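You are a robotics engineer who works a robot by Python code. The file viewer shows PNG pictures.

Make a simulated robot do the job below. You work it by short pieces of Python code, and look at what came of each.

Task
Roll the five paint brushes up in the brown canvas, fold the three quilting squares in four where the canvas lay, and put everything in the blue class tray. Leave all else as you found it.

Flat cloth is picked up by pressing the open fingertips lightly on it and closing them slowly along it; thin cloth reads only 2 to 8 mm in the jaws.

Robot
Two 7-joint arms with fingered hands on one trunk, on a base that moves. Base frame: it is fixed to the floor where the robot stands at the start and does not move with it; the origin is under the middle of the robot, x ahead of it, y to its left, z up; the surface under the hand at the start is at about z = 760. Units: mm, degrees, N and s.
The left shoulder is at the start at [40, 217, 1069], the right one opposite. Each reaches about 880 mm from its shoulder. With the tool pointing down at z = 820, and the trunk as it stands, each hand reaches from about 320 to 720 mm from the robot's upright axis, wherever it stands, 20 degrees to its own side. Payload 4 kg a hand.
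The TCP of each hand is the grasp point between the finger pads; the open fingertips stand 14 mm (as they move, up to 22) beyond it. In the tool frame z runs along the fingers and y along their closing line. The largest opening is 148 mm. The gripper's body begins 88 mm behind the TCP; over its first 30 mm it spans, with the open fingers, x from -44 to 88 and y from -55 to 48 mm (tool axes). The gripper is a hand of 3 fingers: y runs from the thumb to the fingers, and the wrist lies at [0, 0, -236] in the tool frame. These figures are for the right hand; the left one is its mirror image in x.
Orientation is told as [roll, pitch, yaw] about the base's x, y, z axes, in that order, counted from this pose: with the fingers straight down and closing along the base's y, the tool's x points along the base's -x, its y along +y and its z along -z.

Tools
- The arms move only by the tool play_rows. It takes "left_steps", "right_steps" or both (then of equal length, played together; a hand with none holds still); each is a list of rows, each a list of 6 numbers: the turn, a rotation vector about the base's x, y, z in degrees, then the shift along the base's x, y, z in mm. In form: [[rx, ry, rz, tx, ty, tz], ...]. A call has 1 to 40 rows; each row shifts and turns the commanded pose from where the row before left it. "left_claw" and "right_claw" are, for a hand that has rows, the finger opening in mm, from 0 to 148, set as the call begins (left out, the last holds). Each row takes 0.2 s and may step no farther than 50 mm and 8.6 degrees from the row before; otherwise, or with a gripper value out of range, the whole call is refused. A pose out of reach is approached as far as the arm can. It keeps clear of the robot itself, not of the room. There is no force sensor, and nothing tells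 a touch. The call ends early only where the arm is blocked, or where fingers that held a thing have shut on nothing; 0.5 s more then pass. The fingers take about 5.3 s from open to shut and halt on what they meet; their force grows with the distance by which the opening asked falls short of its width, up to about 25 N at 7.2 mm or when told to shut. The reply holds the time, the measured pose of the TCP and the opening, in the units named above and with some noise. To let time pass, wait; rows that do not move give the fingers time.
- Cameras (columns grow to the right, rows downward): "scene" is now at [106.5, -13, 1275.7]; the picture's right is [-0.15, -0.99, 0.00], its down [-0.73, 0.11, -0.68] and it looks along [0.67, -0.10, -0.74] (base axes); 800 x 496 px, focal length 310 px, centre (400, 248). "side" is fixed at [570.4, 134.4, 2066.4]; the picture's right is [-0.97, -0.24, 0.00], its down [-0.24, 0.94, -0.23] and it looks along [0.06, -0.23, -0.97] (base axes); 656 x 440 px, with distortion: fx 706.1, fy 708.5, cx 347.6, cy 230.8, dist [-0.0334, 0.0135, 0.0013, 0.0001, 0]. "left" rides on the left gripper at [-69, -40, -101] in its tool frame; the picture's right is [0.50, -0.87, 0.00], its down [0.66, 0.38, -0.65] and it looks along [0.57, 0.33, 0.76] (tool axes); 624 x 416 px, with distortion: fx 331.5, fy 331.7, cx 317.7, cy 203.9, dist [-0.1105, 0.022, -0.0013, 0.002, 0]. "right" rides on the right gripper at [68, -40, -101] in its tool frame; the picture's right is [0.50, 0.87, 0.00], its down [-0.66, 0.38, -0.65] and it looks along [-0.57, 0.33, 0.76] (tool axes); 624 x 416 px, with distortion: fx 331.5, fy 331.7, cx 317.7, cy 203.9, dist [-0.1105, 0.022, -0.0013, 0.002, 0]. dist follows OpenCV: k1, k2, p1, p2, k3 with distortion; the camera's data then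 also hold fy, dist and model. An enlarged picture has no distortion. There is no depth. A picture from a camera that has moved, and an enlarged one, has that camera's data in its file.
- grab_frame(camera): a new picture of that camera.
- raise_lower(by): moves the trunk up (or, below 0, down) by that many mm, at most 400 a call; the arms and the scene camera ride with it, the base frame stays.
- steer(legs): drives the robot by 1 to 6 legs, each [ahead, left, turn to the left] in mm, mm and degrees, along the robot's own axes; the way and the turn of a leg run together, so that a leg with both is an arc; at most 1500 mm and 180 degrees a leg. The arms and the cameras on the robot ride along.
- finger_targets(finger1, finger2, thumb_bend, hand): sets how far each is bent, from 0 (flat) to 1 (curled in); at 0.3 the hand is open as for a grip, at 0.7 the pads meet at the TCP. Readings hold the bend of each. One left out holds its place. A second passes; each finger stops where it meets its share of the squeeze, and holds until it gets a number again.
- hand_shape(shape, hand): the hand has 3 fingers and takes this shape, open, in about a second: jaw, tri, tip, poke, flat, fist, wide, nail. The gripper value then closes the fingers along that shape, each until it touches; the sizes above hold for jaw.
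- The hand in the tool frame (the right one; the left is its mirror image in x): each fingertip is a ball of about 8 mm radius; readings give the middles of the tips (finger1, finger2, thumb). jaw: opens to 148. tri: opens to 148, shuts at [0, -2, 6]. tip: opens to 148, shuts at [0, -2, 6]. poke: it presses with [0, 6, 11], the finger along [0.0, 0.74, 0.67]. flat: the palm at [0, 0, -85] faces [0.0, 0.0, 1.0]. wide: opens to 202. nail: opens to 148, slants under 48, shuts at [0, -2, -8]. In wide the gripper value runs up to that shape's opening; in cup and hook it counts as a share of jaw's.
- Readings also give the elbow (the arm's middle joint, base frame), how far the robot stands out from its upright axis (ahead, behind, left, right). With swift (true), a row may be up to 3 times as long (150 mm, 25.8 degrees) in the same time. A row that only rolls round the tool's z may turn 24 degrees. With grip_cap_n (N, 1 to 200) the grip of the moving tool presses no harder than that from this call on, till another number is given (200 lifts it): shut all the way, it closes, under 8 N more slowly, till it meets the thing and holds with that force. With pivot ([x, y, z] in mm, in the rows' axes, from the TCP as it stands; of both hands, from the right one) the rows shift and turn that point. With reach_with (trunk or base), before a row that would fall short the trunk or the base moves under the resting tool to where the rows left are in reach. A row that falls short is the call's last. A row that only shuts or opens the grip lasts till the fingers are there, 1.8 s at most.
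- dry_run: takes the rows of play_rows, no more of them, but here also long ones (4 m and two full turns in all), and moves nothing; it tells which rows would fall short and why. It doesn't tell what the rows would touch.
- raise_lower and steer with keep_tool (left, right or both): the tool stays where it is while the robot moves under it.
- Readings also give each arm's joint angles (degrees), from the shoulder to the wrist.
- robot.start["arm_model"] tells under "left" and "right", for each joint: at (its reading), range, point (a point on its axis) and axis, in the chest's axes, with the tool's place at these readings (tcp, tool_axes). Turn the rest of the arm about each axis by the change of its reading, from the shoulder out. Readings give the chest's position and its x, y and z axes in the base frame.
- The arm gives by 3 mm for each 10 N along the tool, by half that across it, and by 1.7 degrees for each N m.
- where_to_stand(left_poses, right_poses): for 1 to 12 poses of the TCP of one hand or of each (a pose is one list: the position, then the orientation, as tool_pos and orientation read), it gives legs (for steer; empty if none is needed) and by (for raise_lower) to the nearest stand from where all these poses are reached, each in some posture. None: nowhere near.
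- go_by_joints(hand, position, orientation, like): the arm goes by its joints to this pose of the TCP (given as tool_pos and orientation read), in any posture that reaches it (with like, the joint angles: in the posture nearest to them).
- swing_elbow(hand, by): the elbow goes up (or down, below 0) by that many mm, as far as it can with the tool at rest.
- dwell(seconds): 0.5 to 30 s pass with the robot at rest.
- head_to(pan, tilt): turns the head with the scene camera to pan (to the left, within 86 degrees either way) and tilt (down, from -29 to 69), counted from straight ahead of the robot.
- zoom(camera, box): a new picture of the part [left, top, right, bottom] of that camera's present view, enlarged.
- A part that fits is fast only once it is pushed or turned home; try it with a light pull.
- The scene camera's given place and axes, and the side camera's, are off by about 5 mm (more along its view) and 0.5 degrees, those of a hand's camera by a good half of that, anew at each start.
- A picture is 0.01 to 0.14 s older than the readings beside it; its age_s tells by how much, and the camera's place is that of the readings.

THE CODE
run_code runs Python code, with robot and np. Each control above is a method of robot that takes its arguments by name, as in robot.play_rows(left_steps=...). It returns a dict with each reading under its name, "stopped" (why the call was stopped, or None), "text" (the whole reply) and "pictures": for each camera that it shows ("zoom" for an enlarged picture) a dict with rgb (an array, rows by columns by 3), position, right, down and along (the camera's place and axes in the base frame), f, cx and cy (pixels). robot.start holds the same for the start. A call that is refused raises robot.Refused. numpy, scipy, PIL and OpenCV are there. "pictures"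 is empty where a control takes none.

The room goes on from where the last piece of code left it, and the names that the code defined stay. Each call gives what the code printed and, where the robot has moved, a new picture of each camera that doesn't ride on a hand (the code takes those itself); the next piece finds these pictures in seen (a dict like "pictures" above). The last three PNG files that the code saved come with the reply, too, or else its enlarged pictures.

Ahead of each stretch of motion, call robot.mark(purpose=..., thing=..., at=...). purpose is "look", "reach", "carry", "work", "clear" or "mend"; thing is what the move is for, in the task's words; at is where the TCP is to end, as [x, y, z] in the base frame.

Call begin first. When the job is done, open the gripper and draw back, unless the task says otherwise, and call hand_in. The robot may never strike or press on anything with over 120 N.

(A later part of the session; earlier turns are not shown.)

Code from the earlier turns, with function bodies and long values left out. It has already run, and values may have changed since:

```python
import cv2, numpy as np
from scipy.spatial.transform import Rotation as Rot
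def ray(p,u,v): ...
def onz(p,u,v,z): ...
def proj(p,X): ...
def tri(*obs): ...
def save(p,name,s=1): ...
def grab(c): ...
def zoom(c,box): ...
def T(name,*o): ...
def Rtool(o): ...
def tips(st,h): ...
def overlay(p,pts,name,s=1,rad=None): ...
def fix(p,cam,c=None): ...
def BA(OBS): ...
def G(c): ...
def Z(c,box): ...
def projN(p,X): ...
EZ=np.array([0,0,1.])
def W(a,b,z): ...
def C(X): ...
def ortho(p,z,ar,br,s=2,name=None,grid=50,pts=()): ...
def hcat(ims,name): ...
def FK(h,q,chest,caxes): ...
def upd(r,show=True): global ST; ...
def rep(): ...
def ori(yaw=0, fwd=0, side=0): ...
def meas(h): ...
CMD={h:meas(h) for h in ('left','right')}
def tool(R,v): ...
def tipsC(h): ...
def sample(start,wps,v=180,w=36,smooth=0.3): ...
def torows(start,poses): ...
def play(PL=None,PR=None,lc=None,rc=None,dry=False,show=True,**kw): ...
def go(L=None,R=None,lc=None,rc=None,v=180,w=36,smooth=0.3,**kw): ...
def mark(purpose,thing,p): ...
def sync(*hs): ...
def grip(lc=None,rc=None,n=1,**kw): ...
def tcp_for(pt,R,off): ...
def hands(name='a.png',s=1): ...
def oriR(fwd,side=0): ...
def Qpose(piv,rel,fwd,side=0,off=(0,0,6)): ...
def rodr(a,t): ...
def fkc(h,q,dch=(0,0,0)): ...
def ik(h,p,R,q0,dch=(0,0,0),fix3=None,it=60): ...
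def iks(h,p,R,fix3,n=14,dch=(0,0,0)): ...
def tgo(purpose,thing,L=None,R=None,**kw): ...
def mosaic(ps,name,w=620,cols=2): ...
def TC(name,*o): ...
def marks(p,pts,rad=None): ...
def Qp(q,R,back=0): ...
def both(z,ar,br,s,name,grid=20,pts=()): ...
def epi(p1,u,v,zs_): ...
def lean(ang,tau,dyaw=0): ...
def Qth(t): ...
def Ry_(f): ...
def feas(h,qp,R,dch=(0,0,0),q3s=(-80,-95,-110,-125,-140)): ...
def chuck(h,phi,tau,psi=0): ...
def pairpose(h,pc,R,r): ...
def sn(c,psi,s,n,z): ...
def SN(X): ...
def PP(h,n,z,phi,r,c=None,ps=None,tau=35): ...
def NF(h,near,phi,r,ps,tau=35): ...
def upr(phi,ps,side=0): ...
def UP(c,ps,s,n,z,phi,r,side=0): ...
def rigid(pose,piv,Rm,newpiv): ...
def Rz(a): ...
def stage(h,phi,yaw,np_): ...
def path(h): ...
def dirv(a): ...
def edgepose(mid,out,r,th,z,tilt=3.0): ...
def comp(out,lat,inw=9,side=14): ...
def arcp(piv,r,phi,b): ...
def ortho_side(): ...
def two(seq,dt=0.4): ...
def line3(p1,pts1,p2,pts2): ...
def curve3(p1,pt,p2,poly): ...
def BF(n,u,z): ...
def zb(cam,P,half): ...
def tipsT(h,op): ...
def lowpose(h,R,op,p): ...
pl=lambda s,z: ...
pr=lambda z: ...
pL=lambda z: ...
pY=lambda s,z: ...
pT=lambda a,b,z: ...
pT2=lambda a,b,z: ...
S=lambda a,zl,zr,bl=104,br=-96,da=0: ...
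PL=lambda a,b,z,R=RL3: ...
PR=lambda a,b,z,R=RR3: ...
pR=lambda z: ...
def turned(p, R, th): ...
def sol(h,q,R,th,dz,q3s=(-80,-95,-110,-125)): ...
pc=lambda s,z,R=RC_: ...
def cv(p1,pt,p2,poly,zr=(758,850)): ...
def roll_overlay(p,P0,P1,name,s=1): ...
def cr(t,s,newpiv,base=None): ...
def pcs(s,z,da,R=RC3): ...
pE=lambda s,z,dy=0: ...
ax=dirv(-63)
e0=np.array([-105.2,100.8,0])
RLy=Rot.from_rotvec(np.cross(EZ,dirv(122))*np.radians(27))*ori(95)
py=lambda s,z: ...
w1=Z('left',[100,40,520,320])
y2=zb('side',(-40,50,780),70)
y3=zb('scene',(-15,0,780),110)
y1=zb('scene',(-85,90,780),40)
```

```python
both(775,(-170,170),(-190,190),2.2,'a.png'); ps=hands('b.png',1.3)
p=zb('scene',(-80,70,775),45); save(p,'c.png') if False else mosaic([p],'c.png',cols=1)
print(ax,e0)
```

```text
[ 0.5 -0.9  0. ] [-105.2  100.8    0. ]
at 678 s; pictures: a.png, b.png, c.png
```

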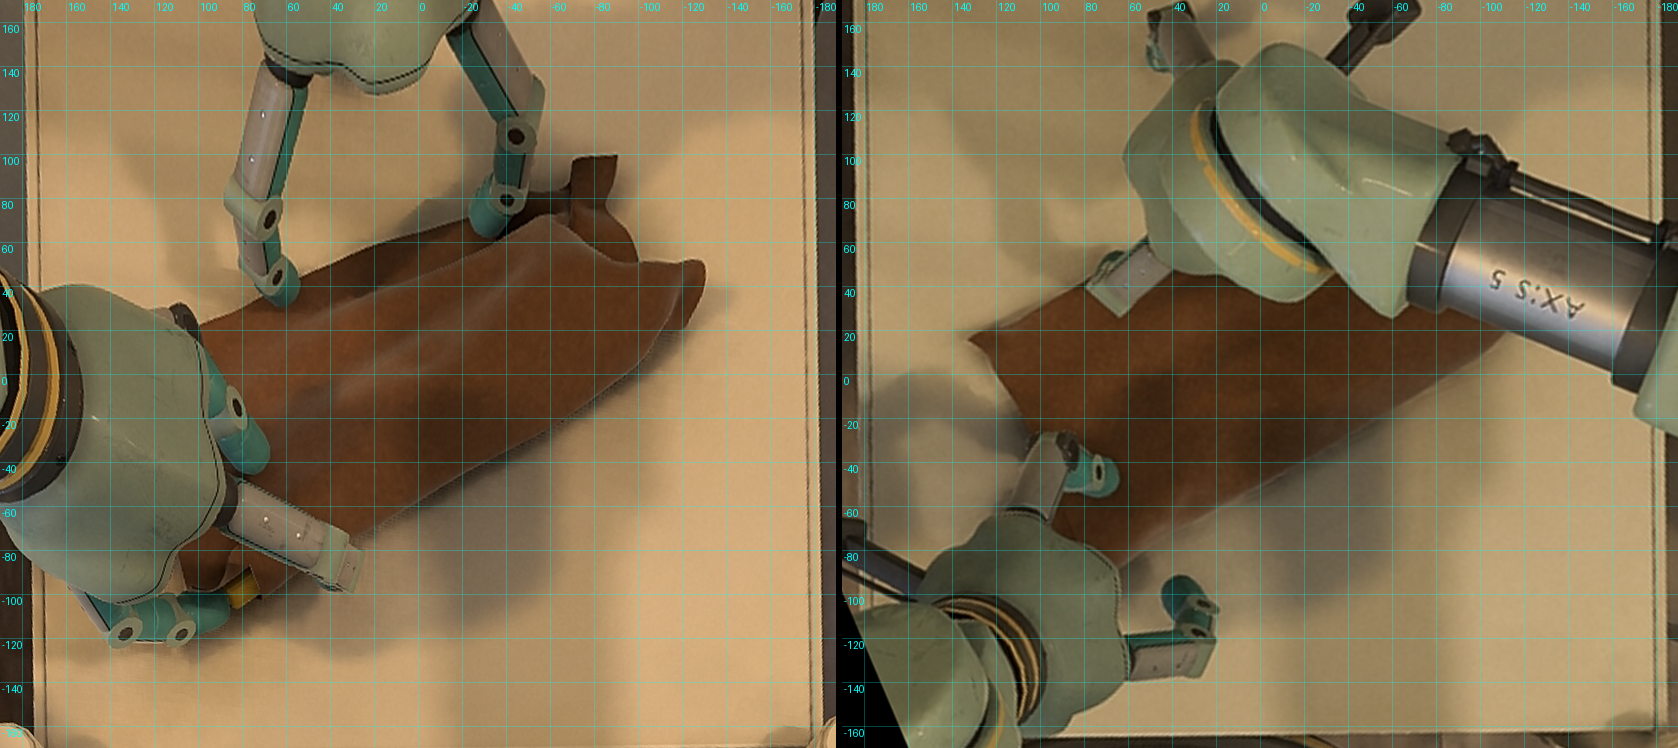

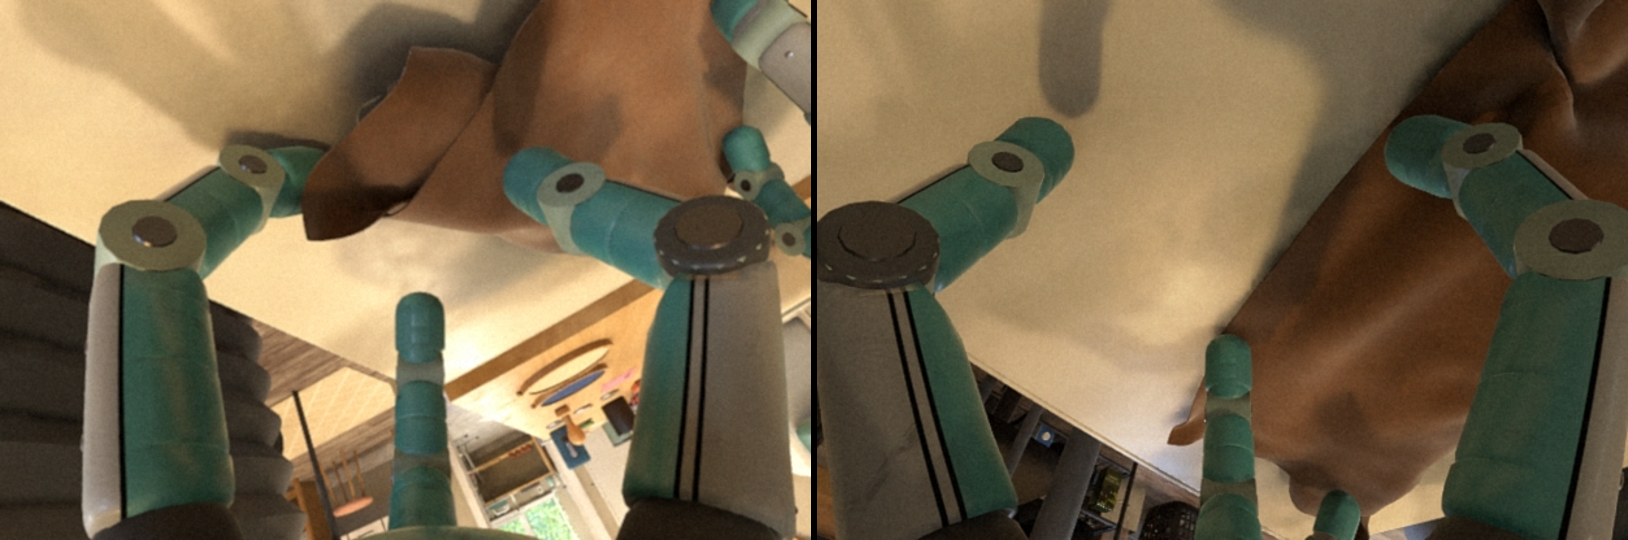

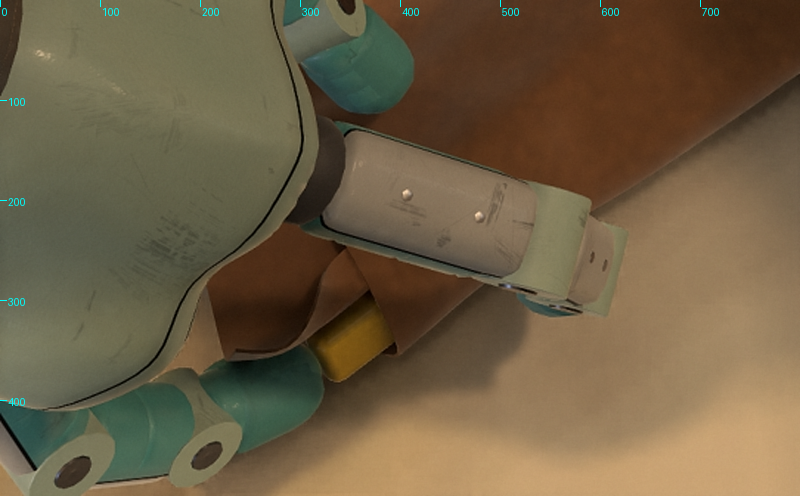

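```python
r=tgo('mend','yellow paint brush',L=[(*py(22,771),20)])
print(tipsC('left'))
p=zb('scene',(-80,70,775),45); mosaic([p],'c.png',cols=1); ps=hands('b.png',1.3)
```

```text
left [-78.1  58.6 792.3] err [ 0.5 -0.2 -1.7] [-0.   0.1  0.2] grip 55.6 tipz [770.3 796.3 794.4] q [  82   39  -96  134 -142   78   83] elb [-142.  427. 1026.]
[[-95.4  82.4 770.3]
 [-93.2  25.4 796.3]
 [-42.   61.4 794.4]]
at 680 s; pictures: scene, side, c.png, b.png
```

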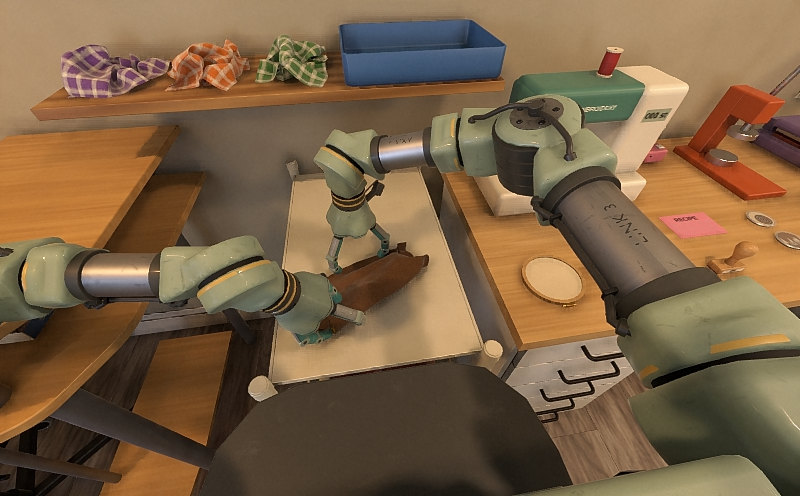

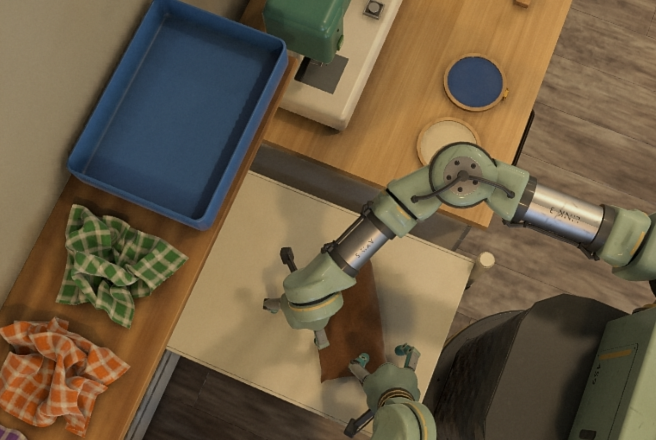

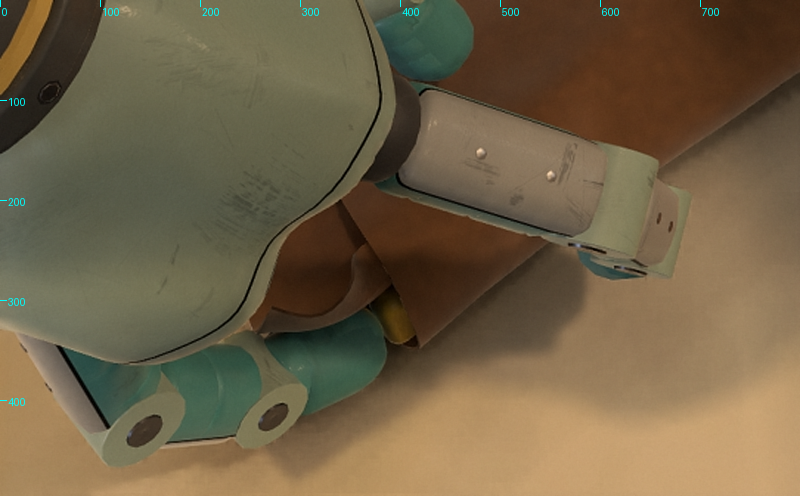

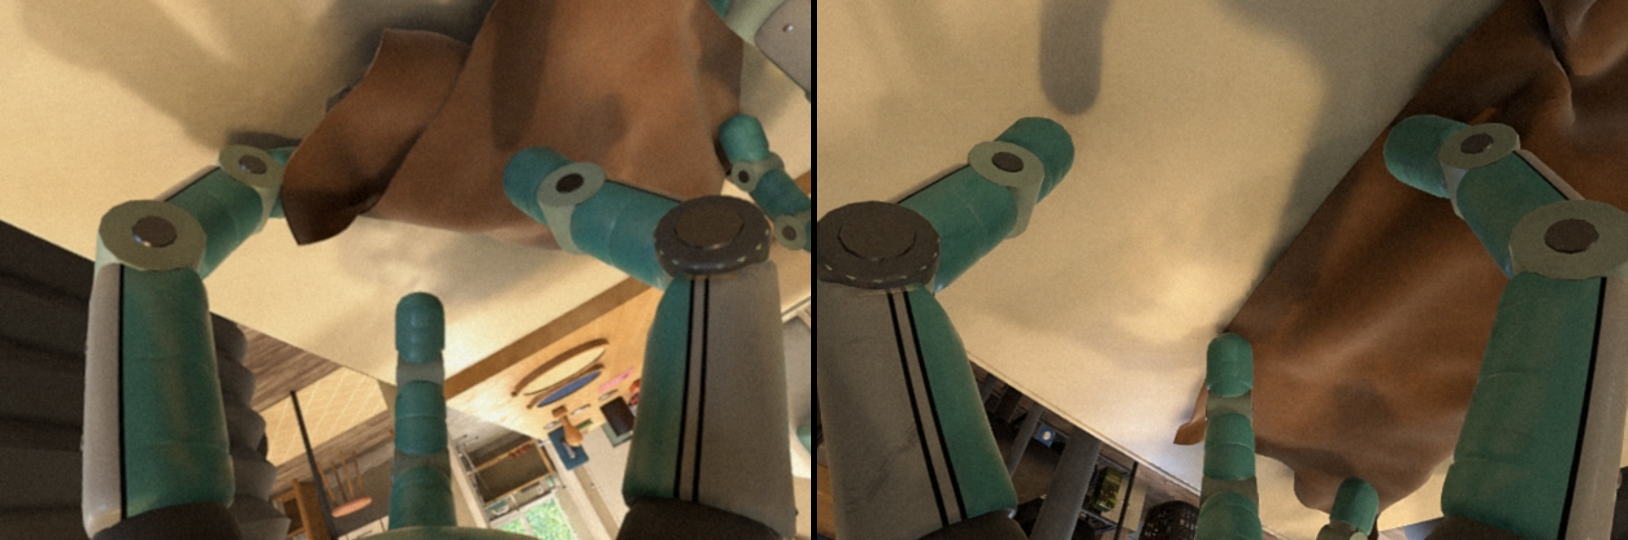

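```python
r=tgo('mend','yellow paint brush',L=[(*py(25,771),20),('wait',0.2),(*py(0,771),60),(*py(-30,776),90),(*py(-48,800),120)],smooth=0.15)
print(tipsC('left'))
p=zb('scene',(-80,70,775),45); mosaic([p],'c.png',cols=1); ps=hands('b.png',1.3)
both(775,(-170,170),(-190,190),2.2,'a.png')
```

```text
left [-110.   120.6  821.2] err [ 0.3 -0.6 -1.8] [-0.   0.   0.2] grip 55.6 tipz [799.2 825.1 823.4] q [  86   52  -94  144 -136   77   79] elb [-194.  488. 1050.]
[[-127.2  144.4  799.2]
 [-125.1   87.4  825.1]
 [ -73.9  123.4  823.4]]
at 683 s; pictures: scene, side, c.png, b.png, a.png
```

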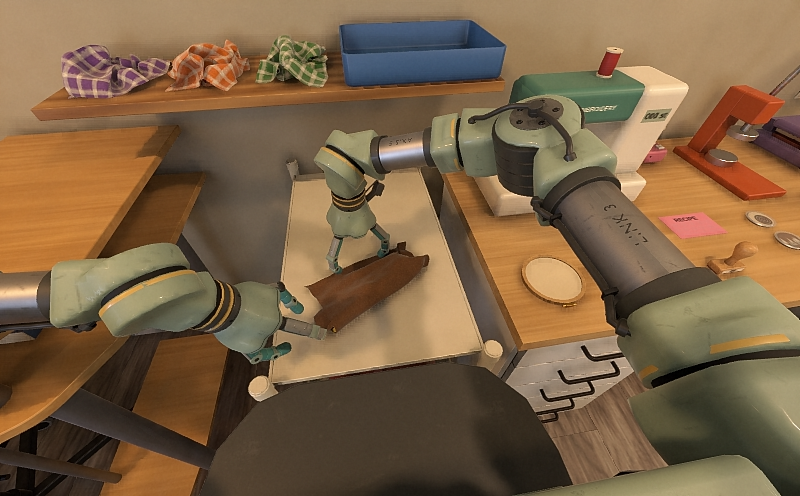

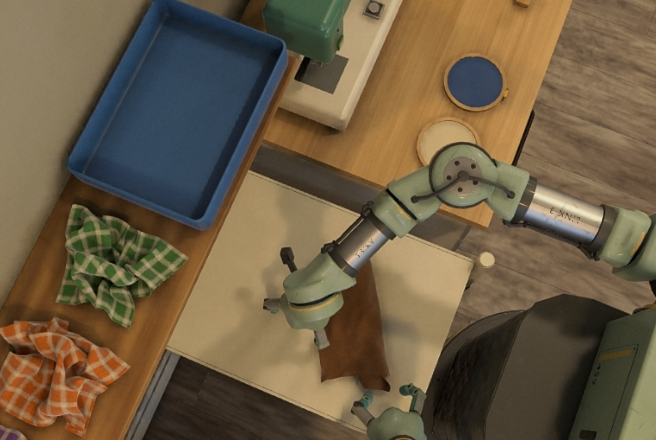

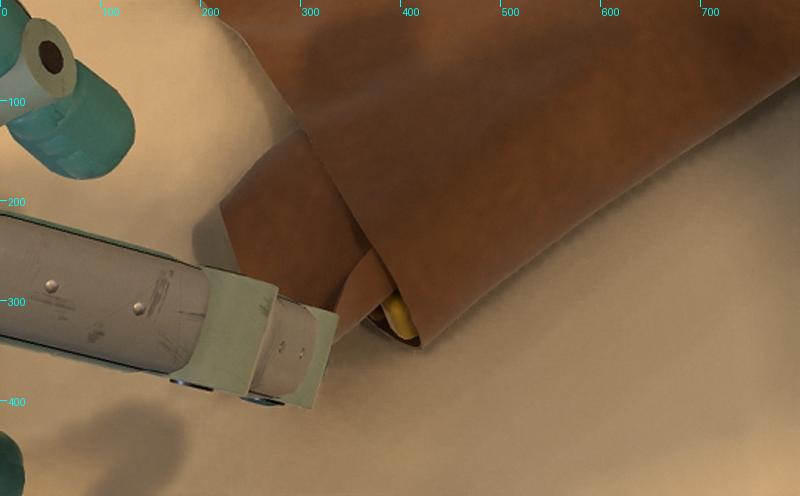

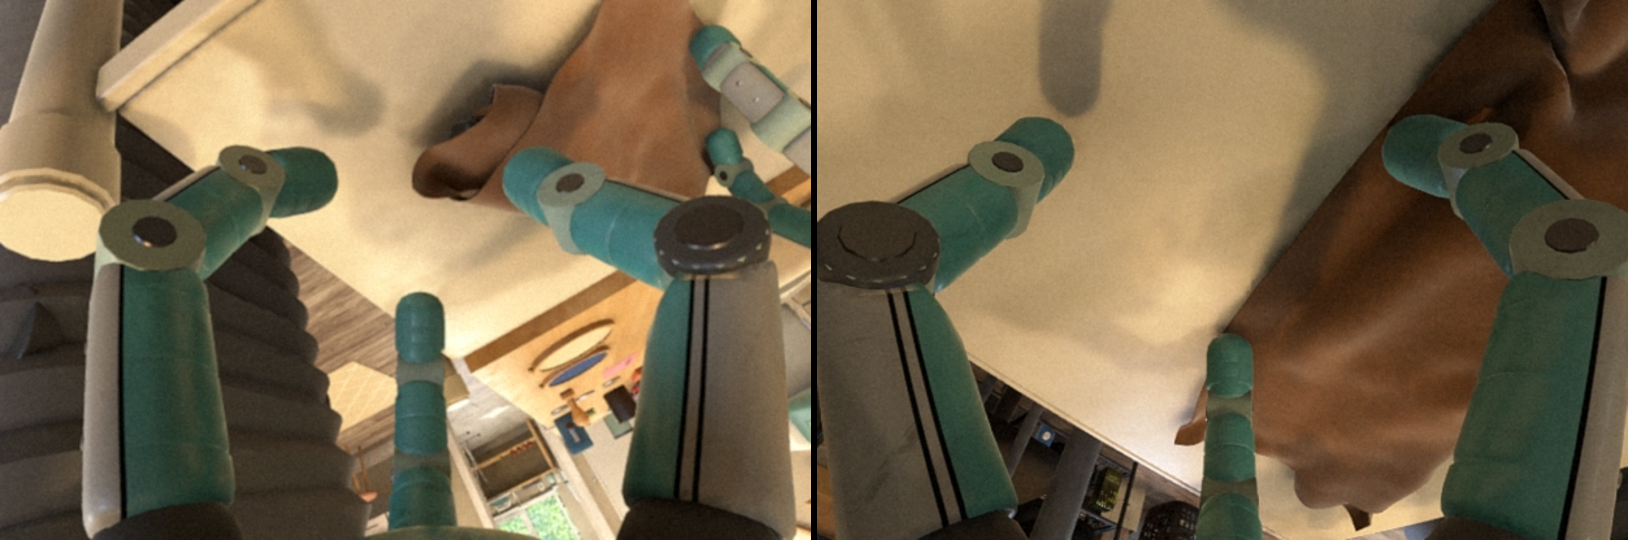

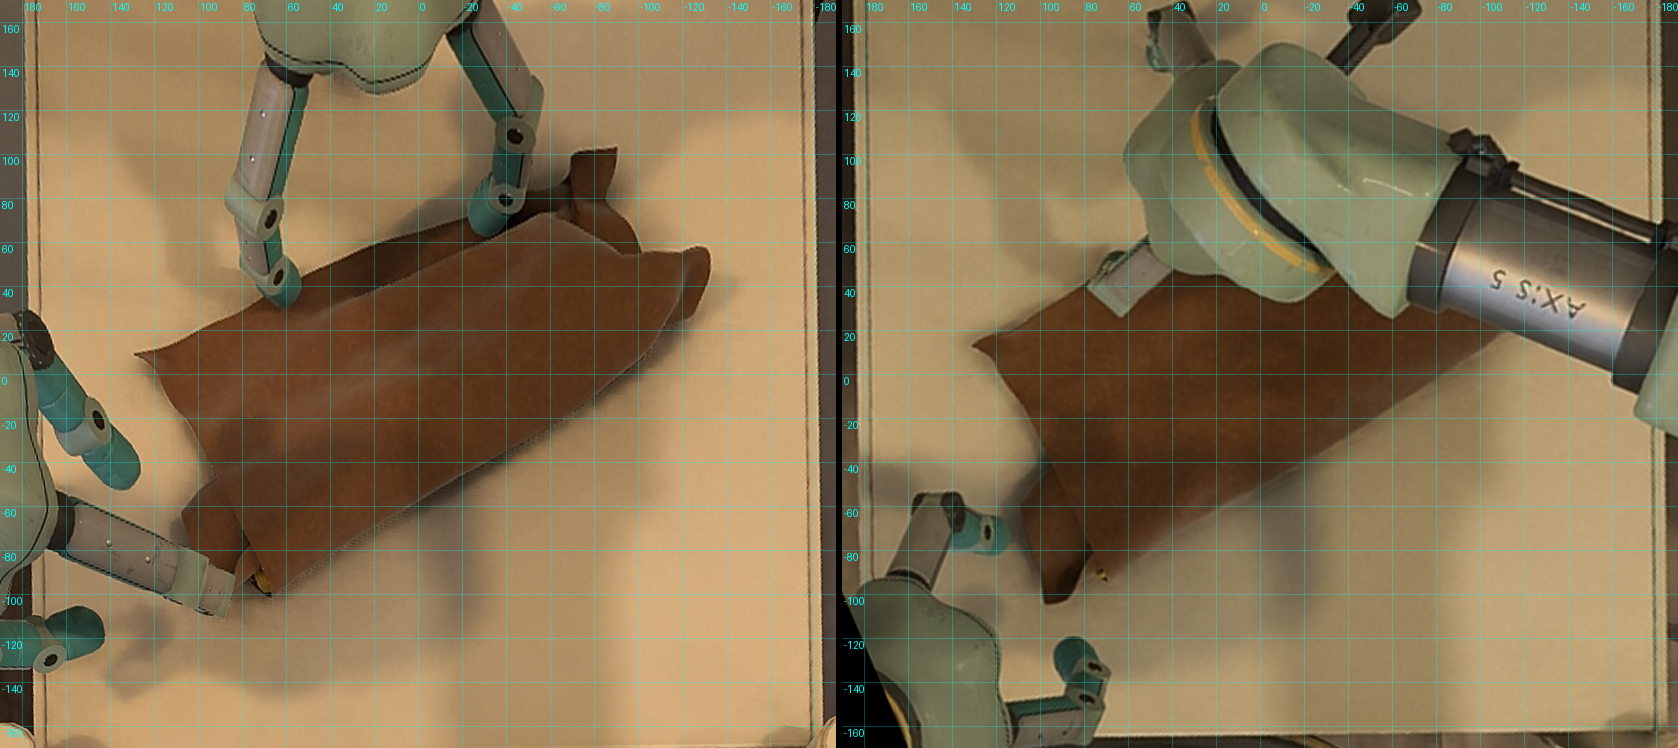

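```python
pz=Z('left',[300,50,450,170]); im=np.clip(np.asarray(pz['rgb']).astype(float)/255,0,1)**0.6*255
q=dict(pz); q['rgb']=im; 
ps2=zb('side',(-80,85,775),28); im2=(np.asarray(ps2['rgb']).astype(float)/255)**0.6*255; q2=dict(ps2); q2['rgb']=im2
mosaic([q,q2],'a.png')
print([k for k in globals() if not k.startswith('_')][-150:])
```

```text
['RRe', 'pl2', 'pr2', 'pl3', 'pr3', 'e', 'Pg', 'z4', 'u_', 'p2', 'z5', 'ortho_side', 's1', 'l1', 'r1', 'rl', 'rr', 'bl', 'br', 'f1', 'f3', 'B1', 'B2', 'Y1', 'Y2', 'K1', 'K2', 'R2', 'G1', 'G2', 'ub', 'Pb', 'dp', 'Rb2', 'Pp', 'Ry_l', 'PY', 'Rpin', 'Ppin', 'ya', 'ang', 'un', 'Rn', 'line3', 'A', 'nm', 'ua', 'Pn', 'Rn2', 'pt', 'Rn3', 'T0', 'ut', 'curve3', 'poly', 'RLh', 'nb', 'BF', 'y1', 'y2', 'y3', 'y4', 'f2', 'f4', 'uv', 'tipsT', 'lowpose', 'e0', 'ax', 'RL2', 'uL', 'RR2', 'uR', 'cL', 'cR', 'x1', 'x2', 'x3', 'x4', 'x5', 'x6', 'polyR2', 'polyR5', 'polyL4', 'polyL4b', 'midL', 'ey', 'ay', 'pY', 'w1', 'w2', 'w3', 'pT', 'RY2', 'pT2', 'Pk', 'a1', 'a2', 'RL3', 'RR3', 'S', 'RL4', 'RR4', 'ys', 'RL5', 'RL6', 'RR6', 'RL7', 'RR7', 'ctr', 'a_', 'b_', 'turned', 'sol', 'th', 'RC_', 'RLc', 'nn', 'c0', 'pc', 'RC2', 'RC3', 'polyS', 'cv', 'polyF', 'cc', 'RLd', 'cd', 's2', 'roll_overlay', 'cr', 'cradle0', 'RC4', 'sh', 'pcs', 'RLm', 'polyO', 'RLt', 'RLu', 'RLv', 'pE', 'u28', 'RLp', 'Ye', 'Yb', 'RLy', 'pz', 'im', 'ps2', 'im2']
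at 683 s; pictures: a.png
```

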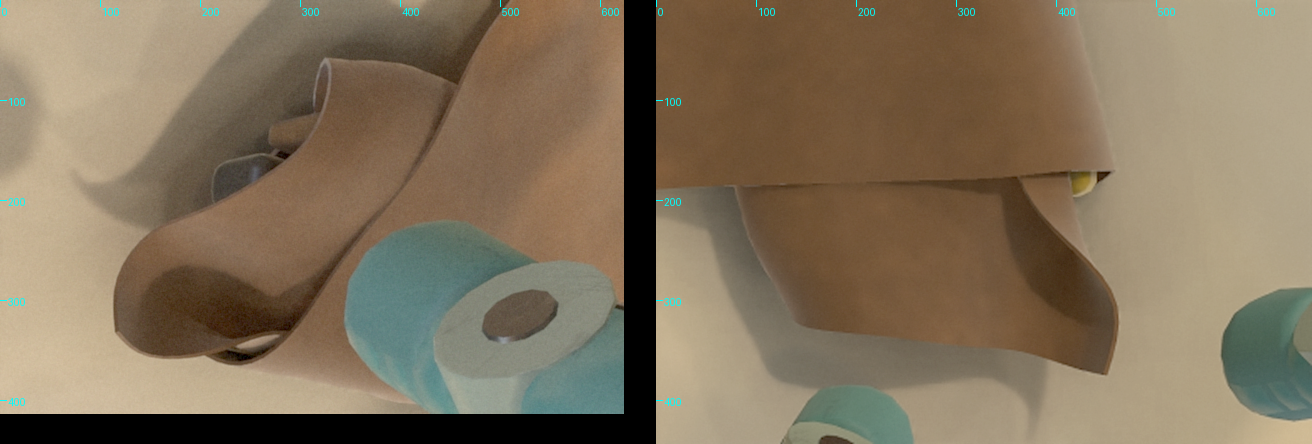

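```python
for k in ['B1','B2','Y1','Y2','K1','K2','R2','G1','G2','Ye','Yb','cc','cd','cr','c0','pc','nn']:
    v=globals()[k]
    print(k, v if not hasattr(v,'as_matrix') else 'rot')
for k in ['RC_','RC2','RC3','RC4','RLc','RLd']:
    v=globals()[k]; print(k, tool(v,[0,-1,0]), tool(v,[0,0,1]))
```

```text
B1 [-11.6 -56.4 779.4]
B2 [-76.7  53.2 770.8]
Y1 [-41.  105.6 774.4]
Y2 [ -6.9 -17.8 773.6]
K1 [-15.  126.  770.7]
K2 [ 11.1 -47.5 778.1]
R2 [ 23.1 -20.7 774.2]
G1 [ 40.6 -65.2 772.5]
G2 [ 19.9  57.  776.3]
Ye [-104.2  101.3  766.1]
Yb [-94.   79.3 772.3]
cc [ 3.3 -2.   0. ]
cd [10.3 -1. ]
cr <function cr at 0x7fa8dcaab6a0>
c0 [  30.2 -139.     0. ]
pc <function <lambda> at 0x7fa8dcaf59e0>
nn [1.  0.2 0. ]
(array([ 10.3,   0.5, 822. ]), Rotation.from_matrix(array([[-0.2, -1. ,  0. ],
                            [ 1. , -0.2, -0. ],
                            [ 0. ,  0. ,  1. ]])))
RC_ [ 0.2 -1.   0. ] [ 0.  0. -1.]
RC2 [ 0.2 -1.  -0.2] [-0.   0.2 -1. ]
RC3 [ 0.2 -0.9 -0.4] [-0.1  0.4 -0.9]
RC4 [ 0.2 -0.9 -0.4] [ 0.1  0.4 -0.9]
RLc [1.  0.2 0. ] [ 0.  -0.1 -1. ]
RLd [1.  0.2 0. ] [ 0.  0. -1.]
at 683 s; pictures: none, as the robot has not moved
```

```python
print(robot.start['pictures'].keys())
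ims=[]
for cam in ('scene','side'):
    p=fix(robot.start['pictures'][cam],cam); ims.append(ortho(p,765,(-190,200),(-190,190),2.1,grid=20))
hcat(ims,'a.png')
import os; print([f for f in os.listdir('.') if f.endswith('png')])
```

```text
dict_keys(['scene', 'right', 'left', 'side'])
['l1.png', 'z6.png', 'r1.png', 'r.png', 'm2.png', 'a.png', 'top.png', 'c.png', 's.png', 'h.png', 'z3.png', 'z1.png', 's1.png', 'l.png', 'z.png', 'z4.png', 'z5.png', 'z2.png', 'o.png', 'm.png', 'b.png']
at 683 s; pictures: a.png
```

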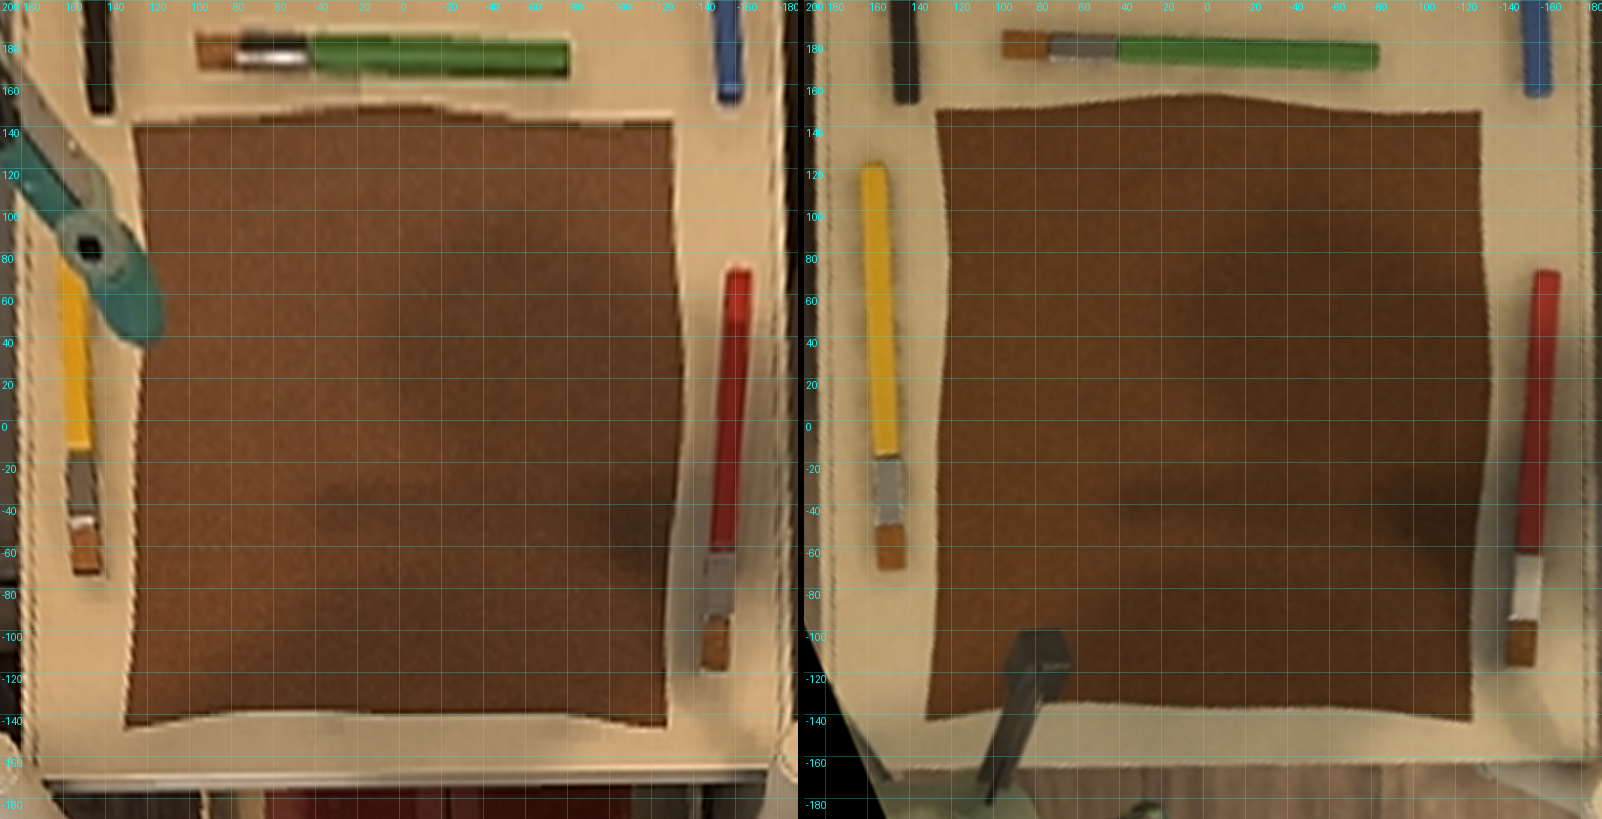

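```python
AX=dirv(-62); NN=dirv(28)
st=lambda s,t,z: AX*s+NN*t+np.array([0,0,z])
RCa=ori(28); RCr=lean(118,6,-90)[0]
print(tool(RCr,[0,-1,0]),tool(RCr,[0,0,1]),tool(RCa,[0,-1,0]))
pr=CMD['right']
Lw=[(CMD['left'][0]+[10,-15,25],CMD['left'][1]),PL(*st(-44,-34,832),RCr)]
Rw=[(pr[0]+[0,0,32],pr[1],90),PR(*st(125,-22,835),RCa)]
r=tgo('reach','brown canvas roll',L=Lw,R=Rw,lc=96,v=120,w=45)
ps=hands('b.png',1.3); both(775,(-130,150),(-190,150),2.4,'a.png')
```

```text
[ 0.9  0.5 -0. ] [ 0.  -0.1 -1. ] [ 0.5 -0.9  0. ]
left [-51.1  23.3 837.3] err [-0.1 -1.6 -1.7] [-0.1 -0.2  0. ] grip 95.0 tipz [826.2 836.  831.4] q [  94   22  -94  114 -121   97   91] elb [ -90.  324. 1092.]
right [  37.5 -121.4  840.4] err [-2.3 -0.2 -0.6] [-0.2 -0.  -0.1] grip 98.9 tipz [834.4 834.  834.6] q [ 102   27 -108   96 -108   92  100] elb [-107. -356. 1135.]
at 686 s; pictures: scene, side, b.png, a.png
```

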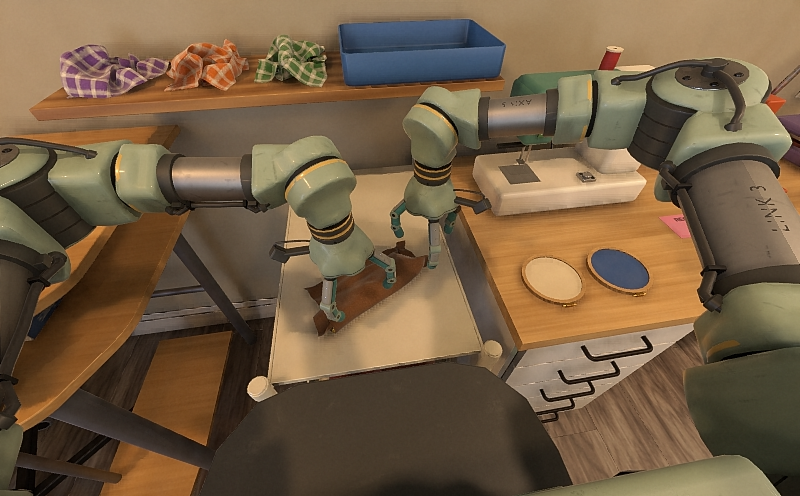

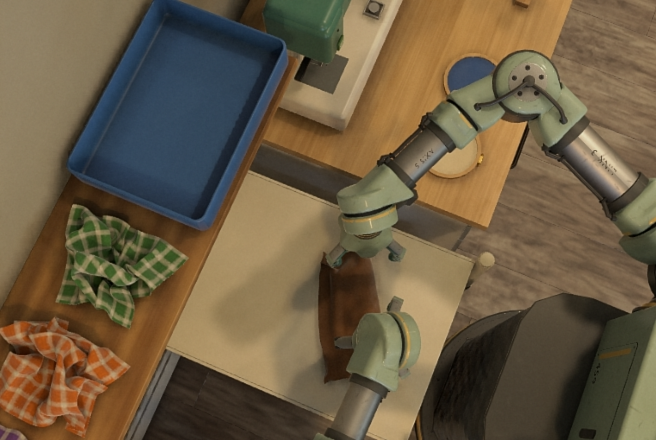

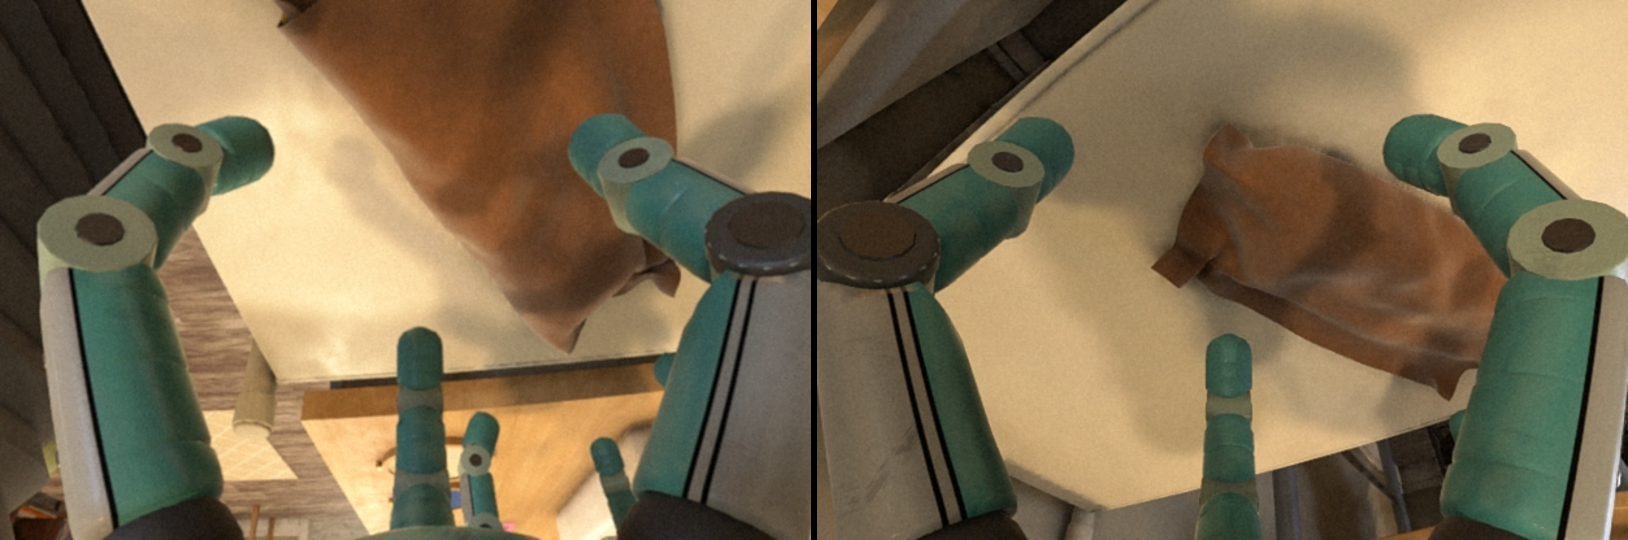

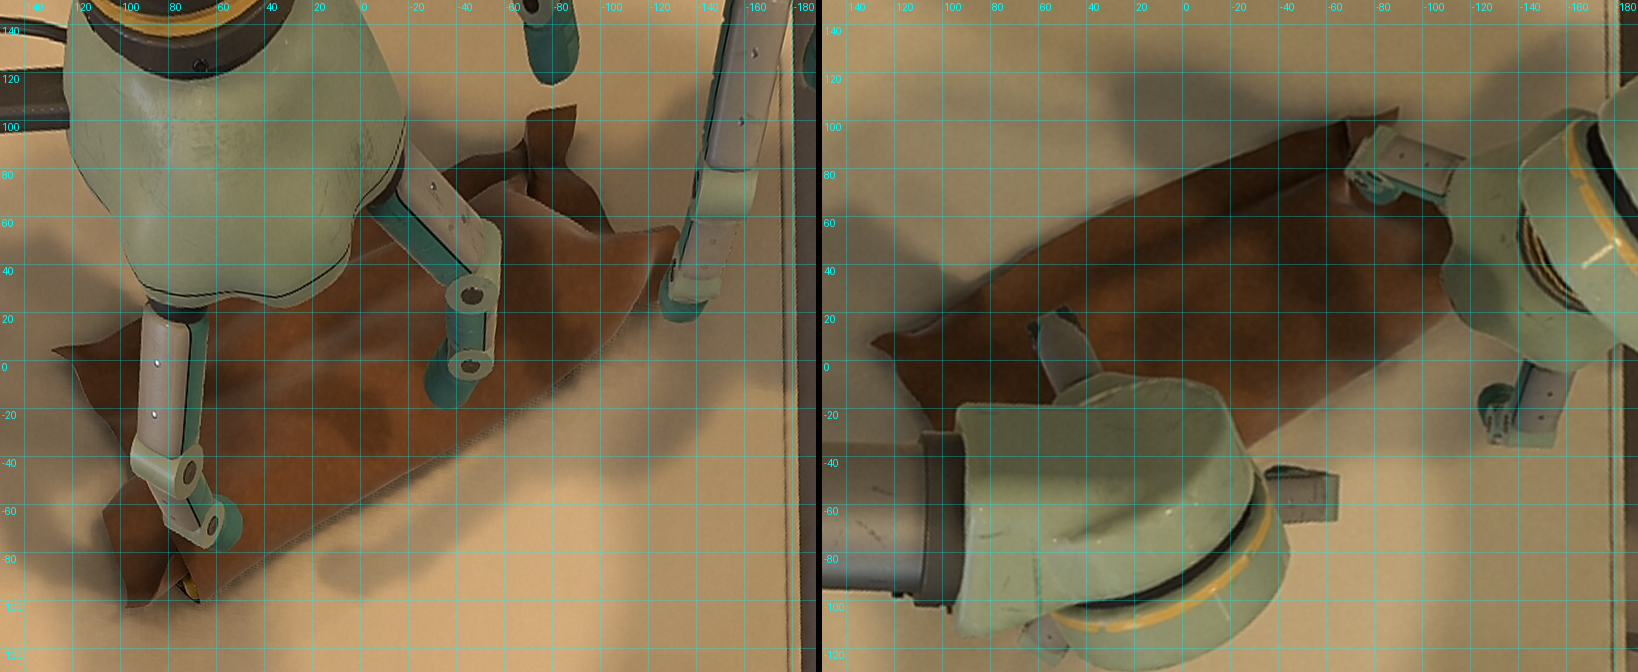

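```python
def gam(p,g=0.7):
    q=dict(p); q['rgb']=(np.asarray(p['rgb']).astype(float)/255)**g*255; return q
zr=Z('right',[240,70,480,250]); zl=Z('left',[330,140,560,300]); zs=zb('scene',(40,-95,775),42)
mosaic([gam(zr),gam(zl),gam(zs)],'a.png')
```

```text
at 686 s; pictures: a.png
```

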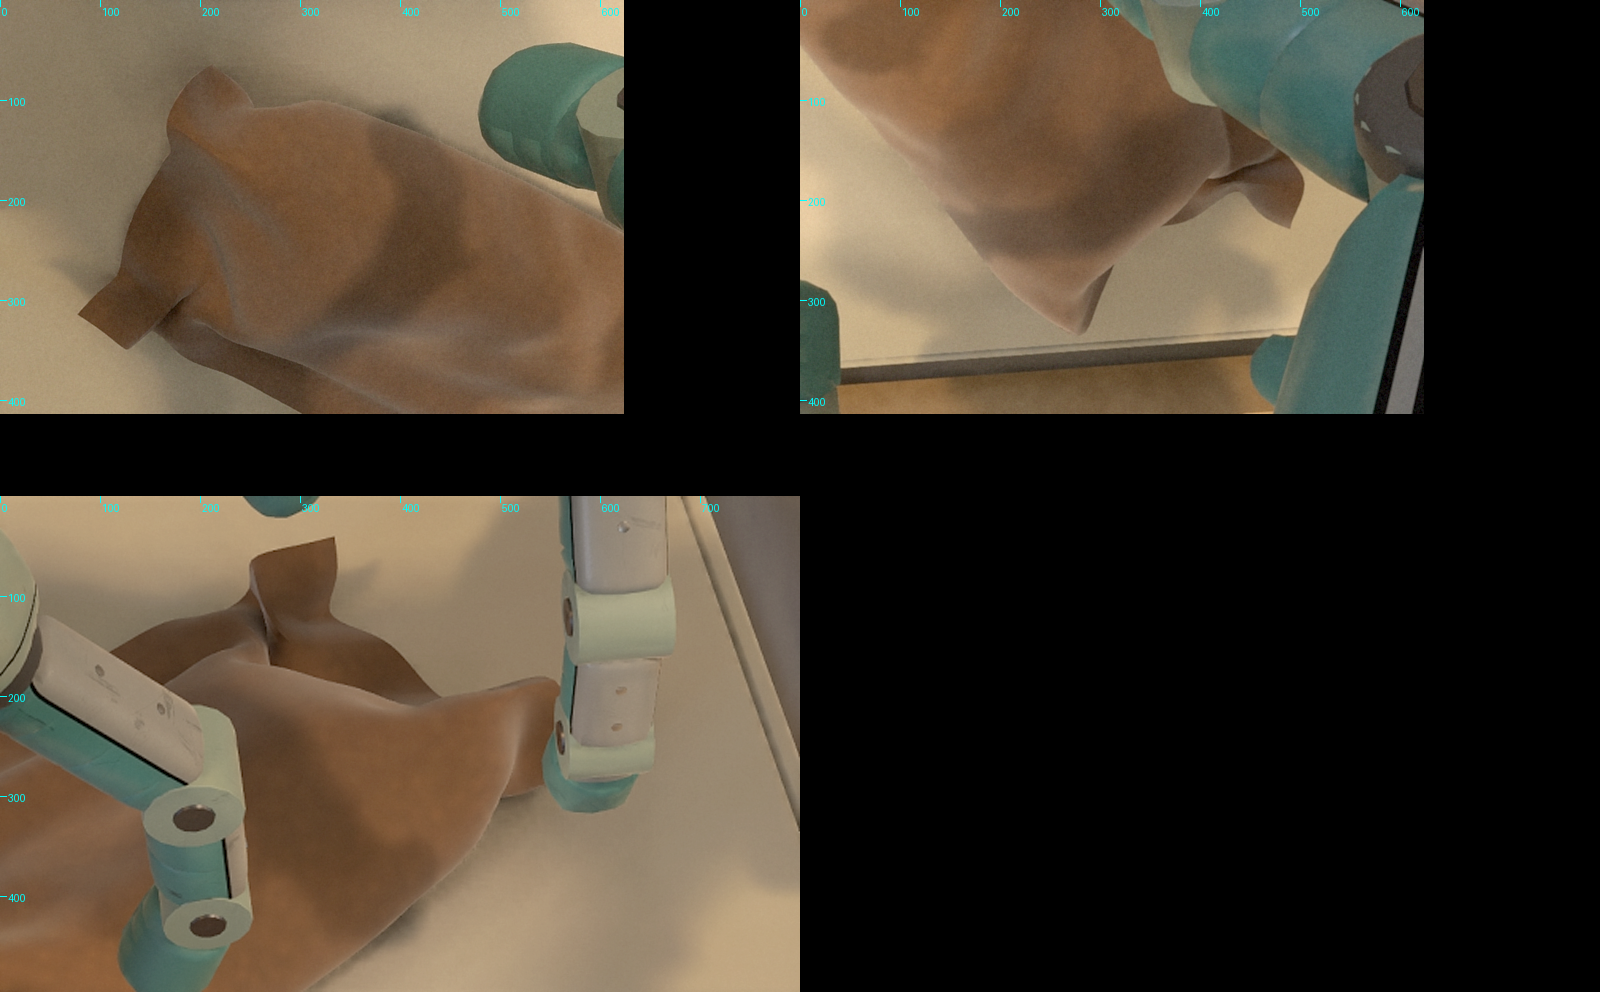

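```python
S_=lambda X:(round(float(X@AX),1),round(float(X@NN),1),round(float(X[2]),1))
for nm,o in [('tail corner',[(zr,79,314),(zl,491,228),(zs,335,42)]),('tip',[(zl,283,333),(zs,552,184)]),('tip r',[(zl,283,333),(zr,170,125)]),('tip r2',[(zs,552,184),(zr,170,125)]),('notch',[(zr,252,108),(zs,503,300)]),('notch2',[(zr,118,275),(zs,330,115),(zl,437,190)]),('crease',[(zr,200,320),(zs,245,150)])]:
    X=TC(nm,*o); print('   ',S_(X))
for uv in [(210,67),(252,108),(320,100),(440,143),(170,125),(130,230),(170,160)]:
    print(uv,[S_(C(onz(zr,*uv,z))) for z in (763,772,782)])
```

```text
tail corner [105.4 -89.5 777.4] [0.5, 1.8, 1.5]
    (128.5, 51.0, 777.4)
tip [  47.  -129.7  785.7] [1.5, 1.5]
    (136.6, -19.4, 785.7)
tip r [  46.4 -128.   787.5] [1.0, 1.0]
    (134.8, -19.1, 787.5)
tip r2 [  44.8 -128.7  787. ] [0.8, 0.8]
    (134.6, -20.9, 787.0)
notch [  30.4 -115.   767.6] [2.0, 2.0]
    (115.8, -27.2, 767.6)
notch2 [ 94.7 -87.  763.1] [0.4, 1.0, 1.0]
    (121.2, 42.8, 763.1)
crease [ 78.5 -64.8 771.6] [0.6, 0.6]
    (94.1, 38.9, 771.6)
(210, 67) [(128.4, -27.4, 763.0), (130.2, -30.7, 772.0), (132.2, -34.2, 782.0)]
(252, 108) [(113.8, -23.4, 763.0), (116.3, -26.8, 772.0), (119.2, -30.6, 782.0)]
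(320, 100) [(99.9, -33.8, 763.0), (103.2, -36.7, 772.0), (106.8, -39.9, 782.0)]
(440, 143) [(65.4, -39.6, 763.0), (70.4, -42.2, 772.0), (76.0, -45.1, 782.0)]
(170, 125) [(129.9, -8.8, 763.0), (131.6, -13.0, 772.0), (133.5, -17.6, 782.0)]
(130, 230) [(124.7, 26.1, 763.0), (126.7, 20.1, 772.0), (128.9, 13.5, 782.0)]
(170, 160) [(125.2, 0.2, 763.0), (127.1, -4.4, 772.0), (129.3, -9.5, 782.0)]
at 686 s; pictures: none, as the robot has not moved
```

```python
RCr=lean(123,6,-90)[0]
cl0=PL(*st(-47,-35,776),RCr)
Lw=[(*PL(*st(-47,-35,800),RCr),80),(*cl0,45)]
Rw=[(*PR(*st(123,-9,805),RCa),35),(*PR(*st(122,-9,778),RCa),45),(*PR(*st(122,-9,768.3),RCa),25)]
r=tgo('reach','brown canvas roll',L=Lw,R=Rw,rc=51,grip_cap_n=200)
print([S_(t) for t in tipsC('right')],[S_(t) for t in tipsC('left')])
ps=hands('b.png',1.3); zs=zb('scene',(0,-30,775),80); mosaic([gam(zs)],'a.png',cols=1)
```

```text
left [-52.9  25.4 781.4] err [ 0.4 -1.7 -1.6] [ 0.  -0.  -0.3] grip 95.0 tipz [770.5 780.  775.4] q [  88   21  -97  113 -127   94   97] elb [ -90.  323. 1052.]
right [  47.9 -112.2  774.6] err [-1.9  0.3  0.3] [-0.1 -0.  -0.2] grip 51.4 tipz [768.6 768.4 768.4] q [  95   25 -109   91 -111   87  102] elb [ -96. -341. 1091.]
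[(105.0, -39.7, 768.6), (106.2, 19.1, 768.4), (154.7, -10.7, 768.4)] [(-91.7, -66.1, 770.5), (3.8, -58.9, 780.0), (-51.5, 20.6, 775.4)]
at 689 s; pictures: scene, side, b.png, a.png
```

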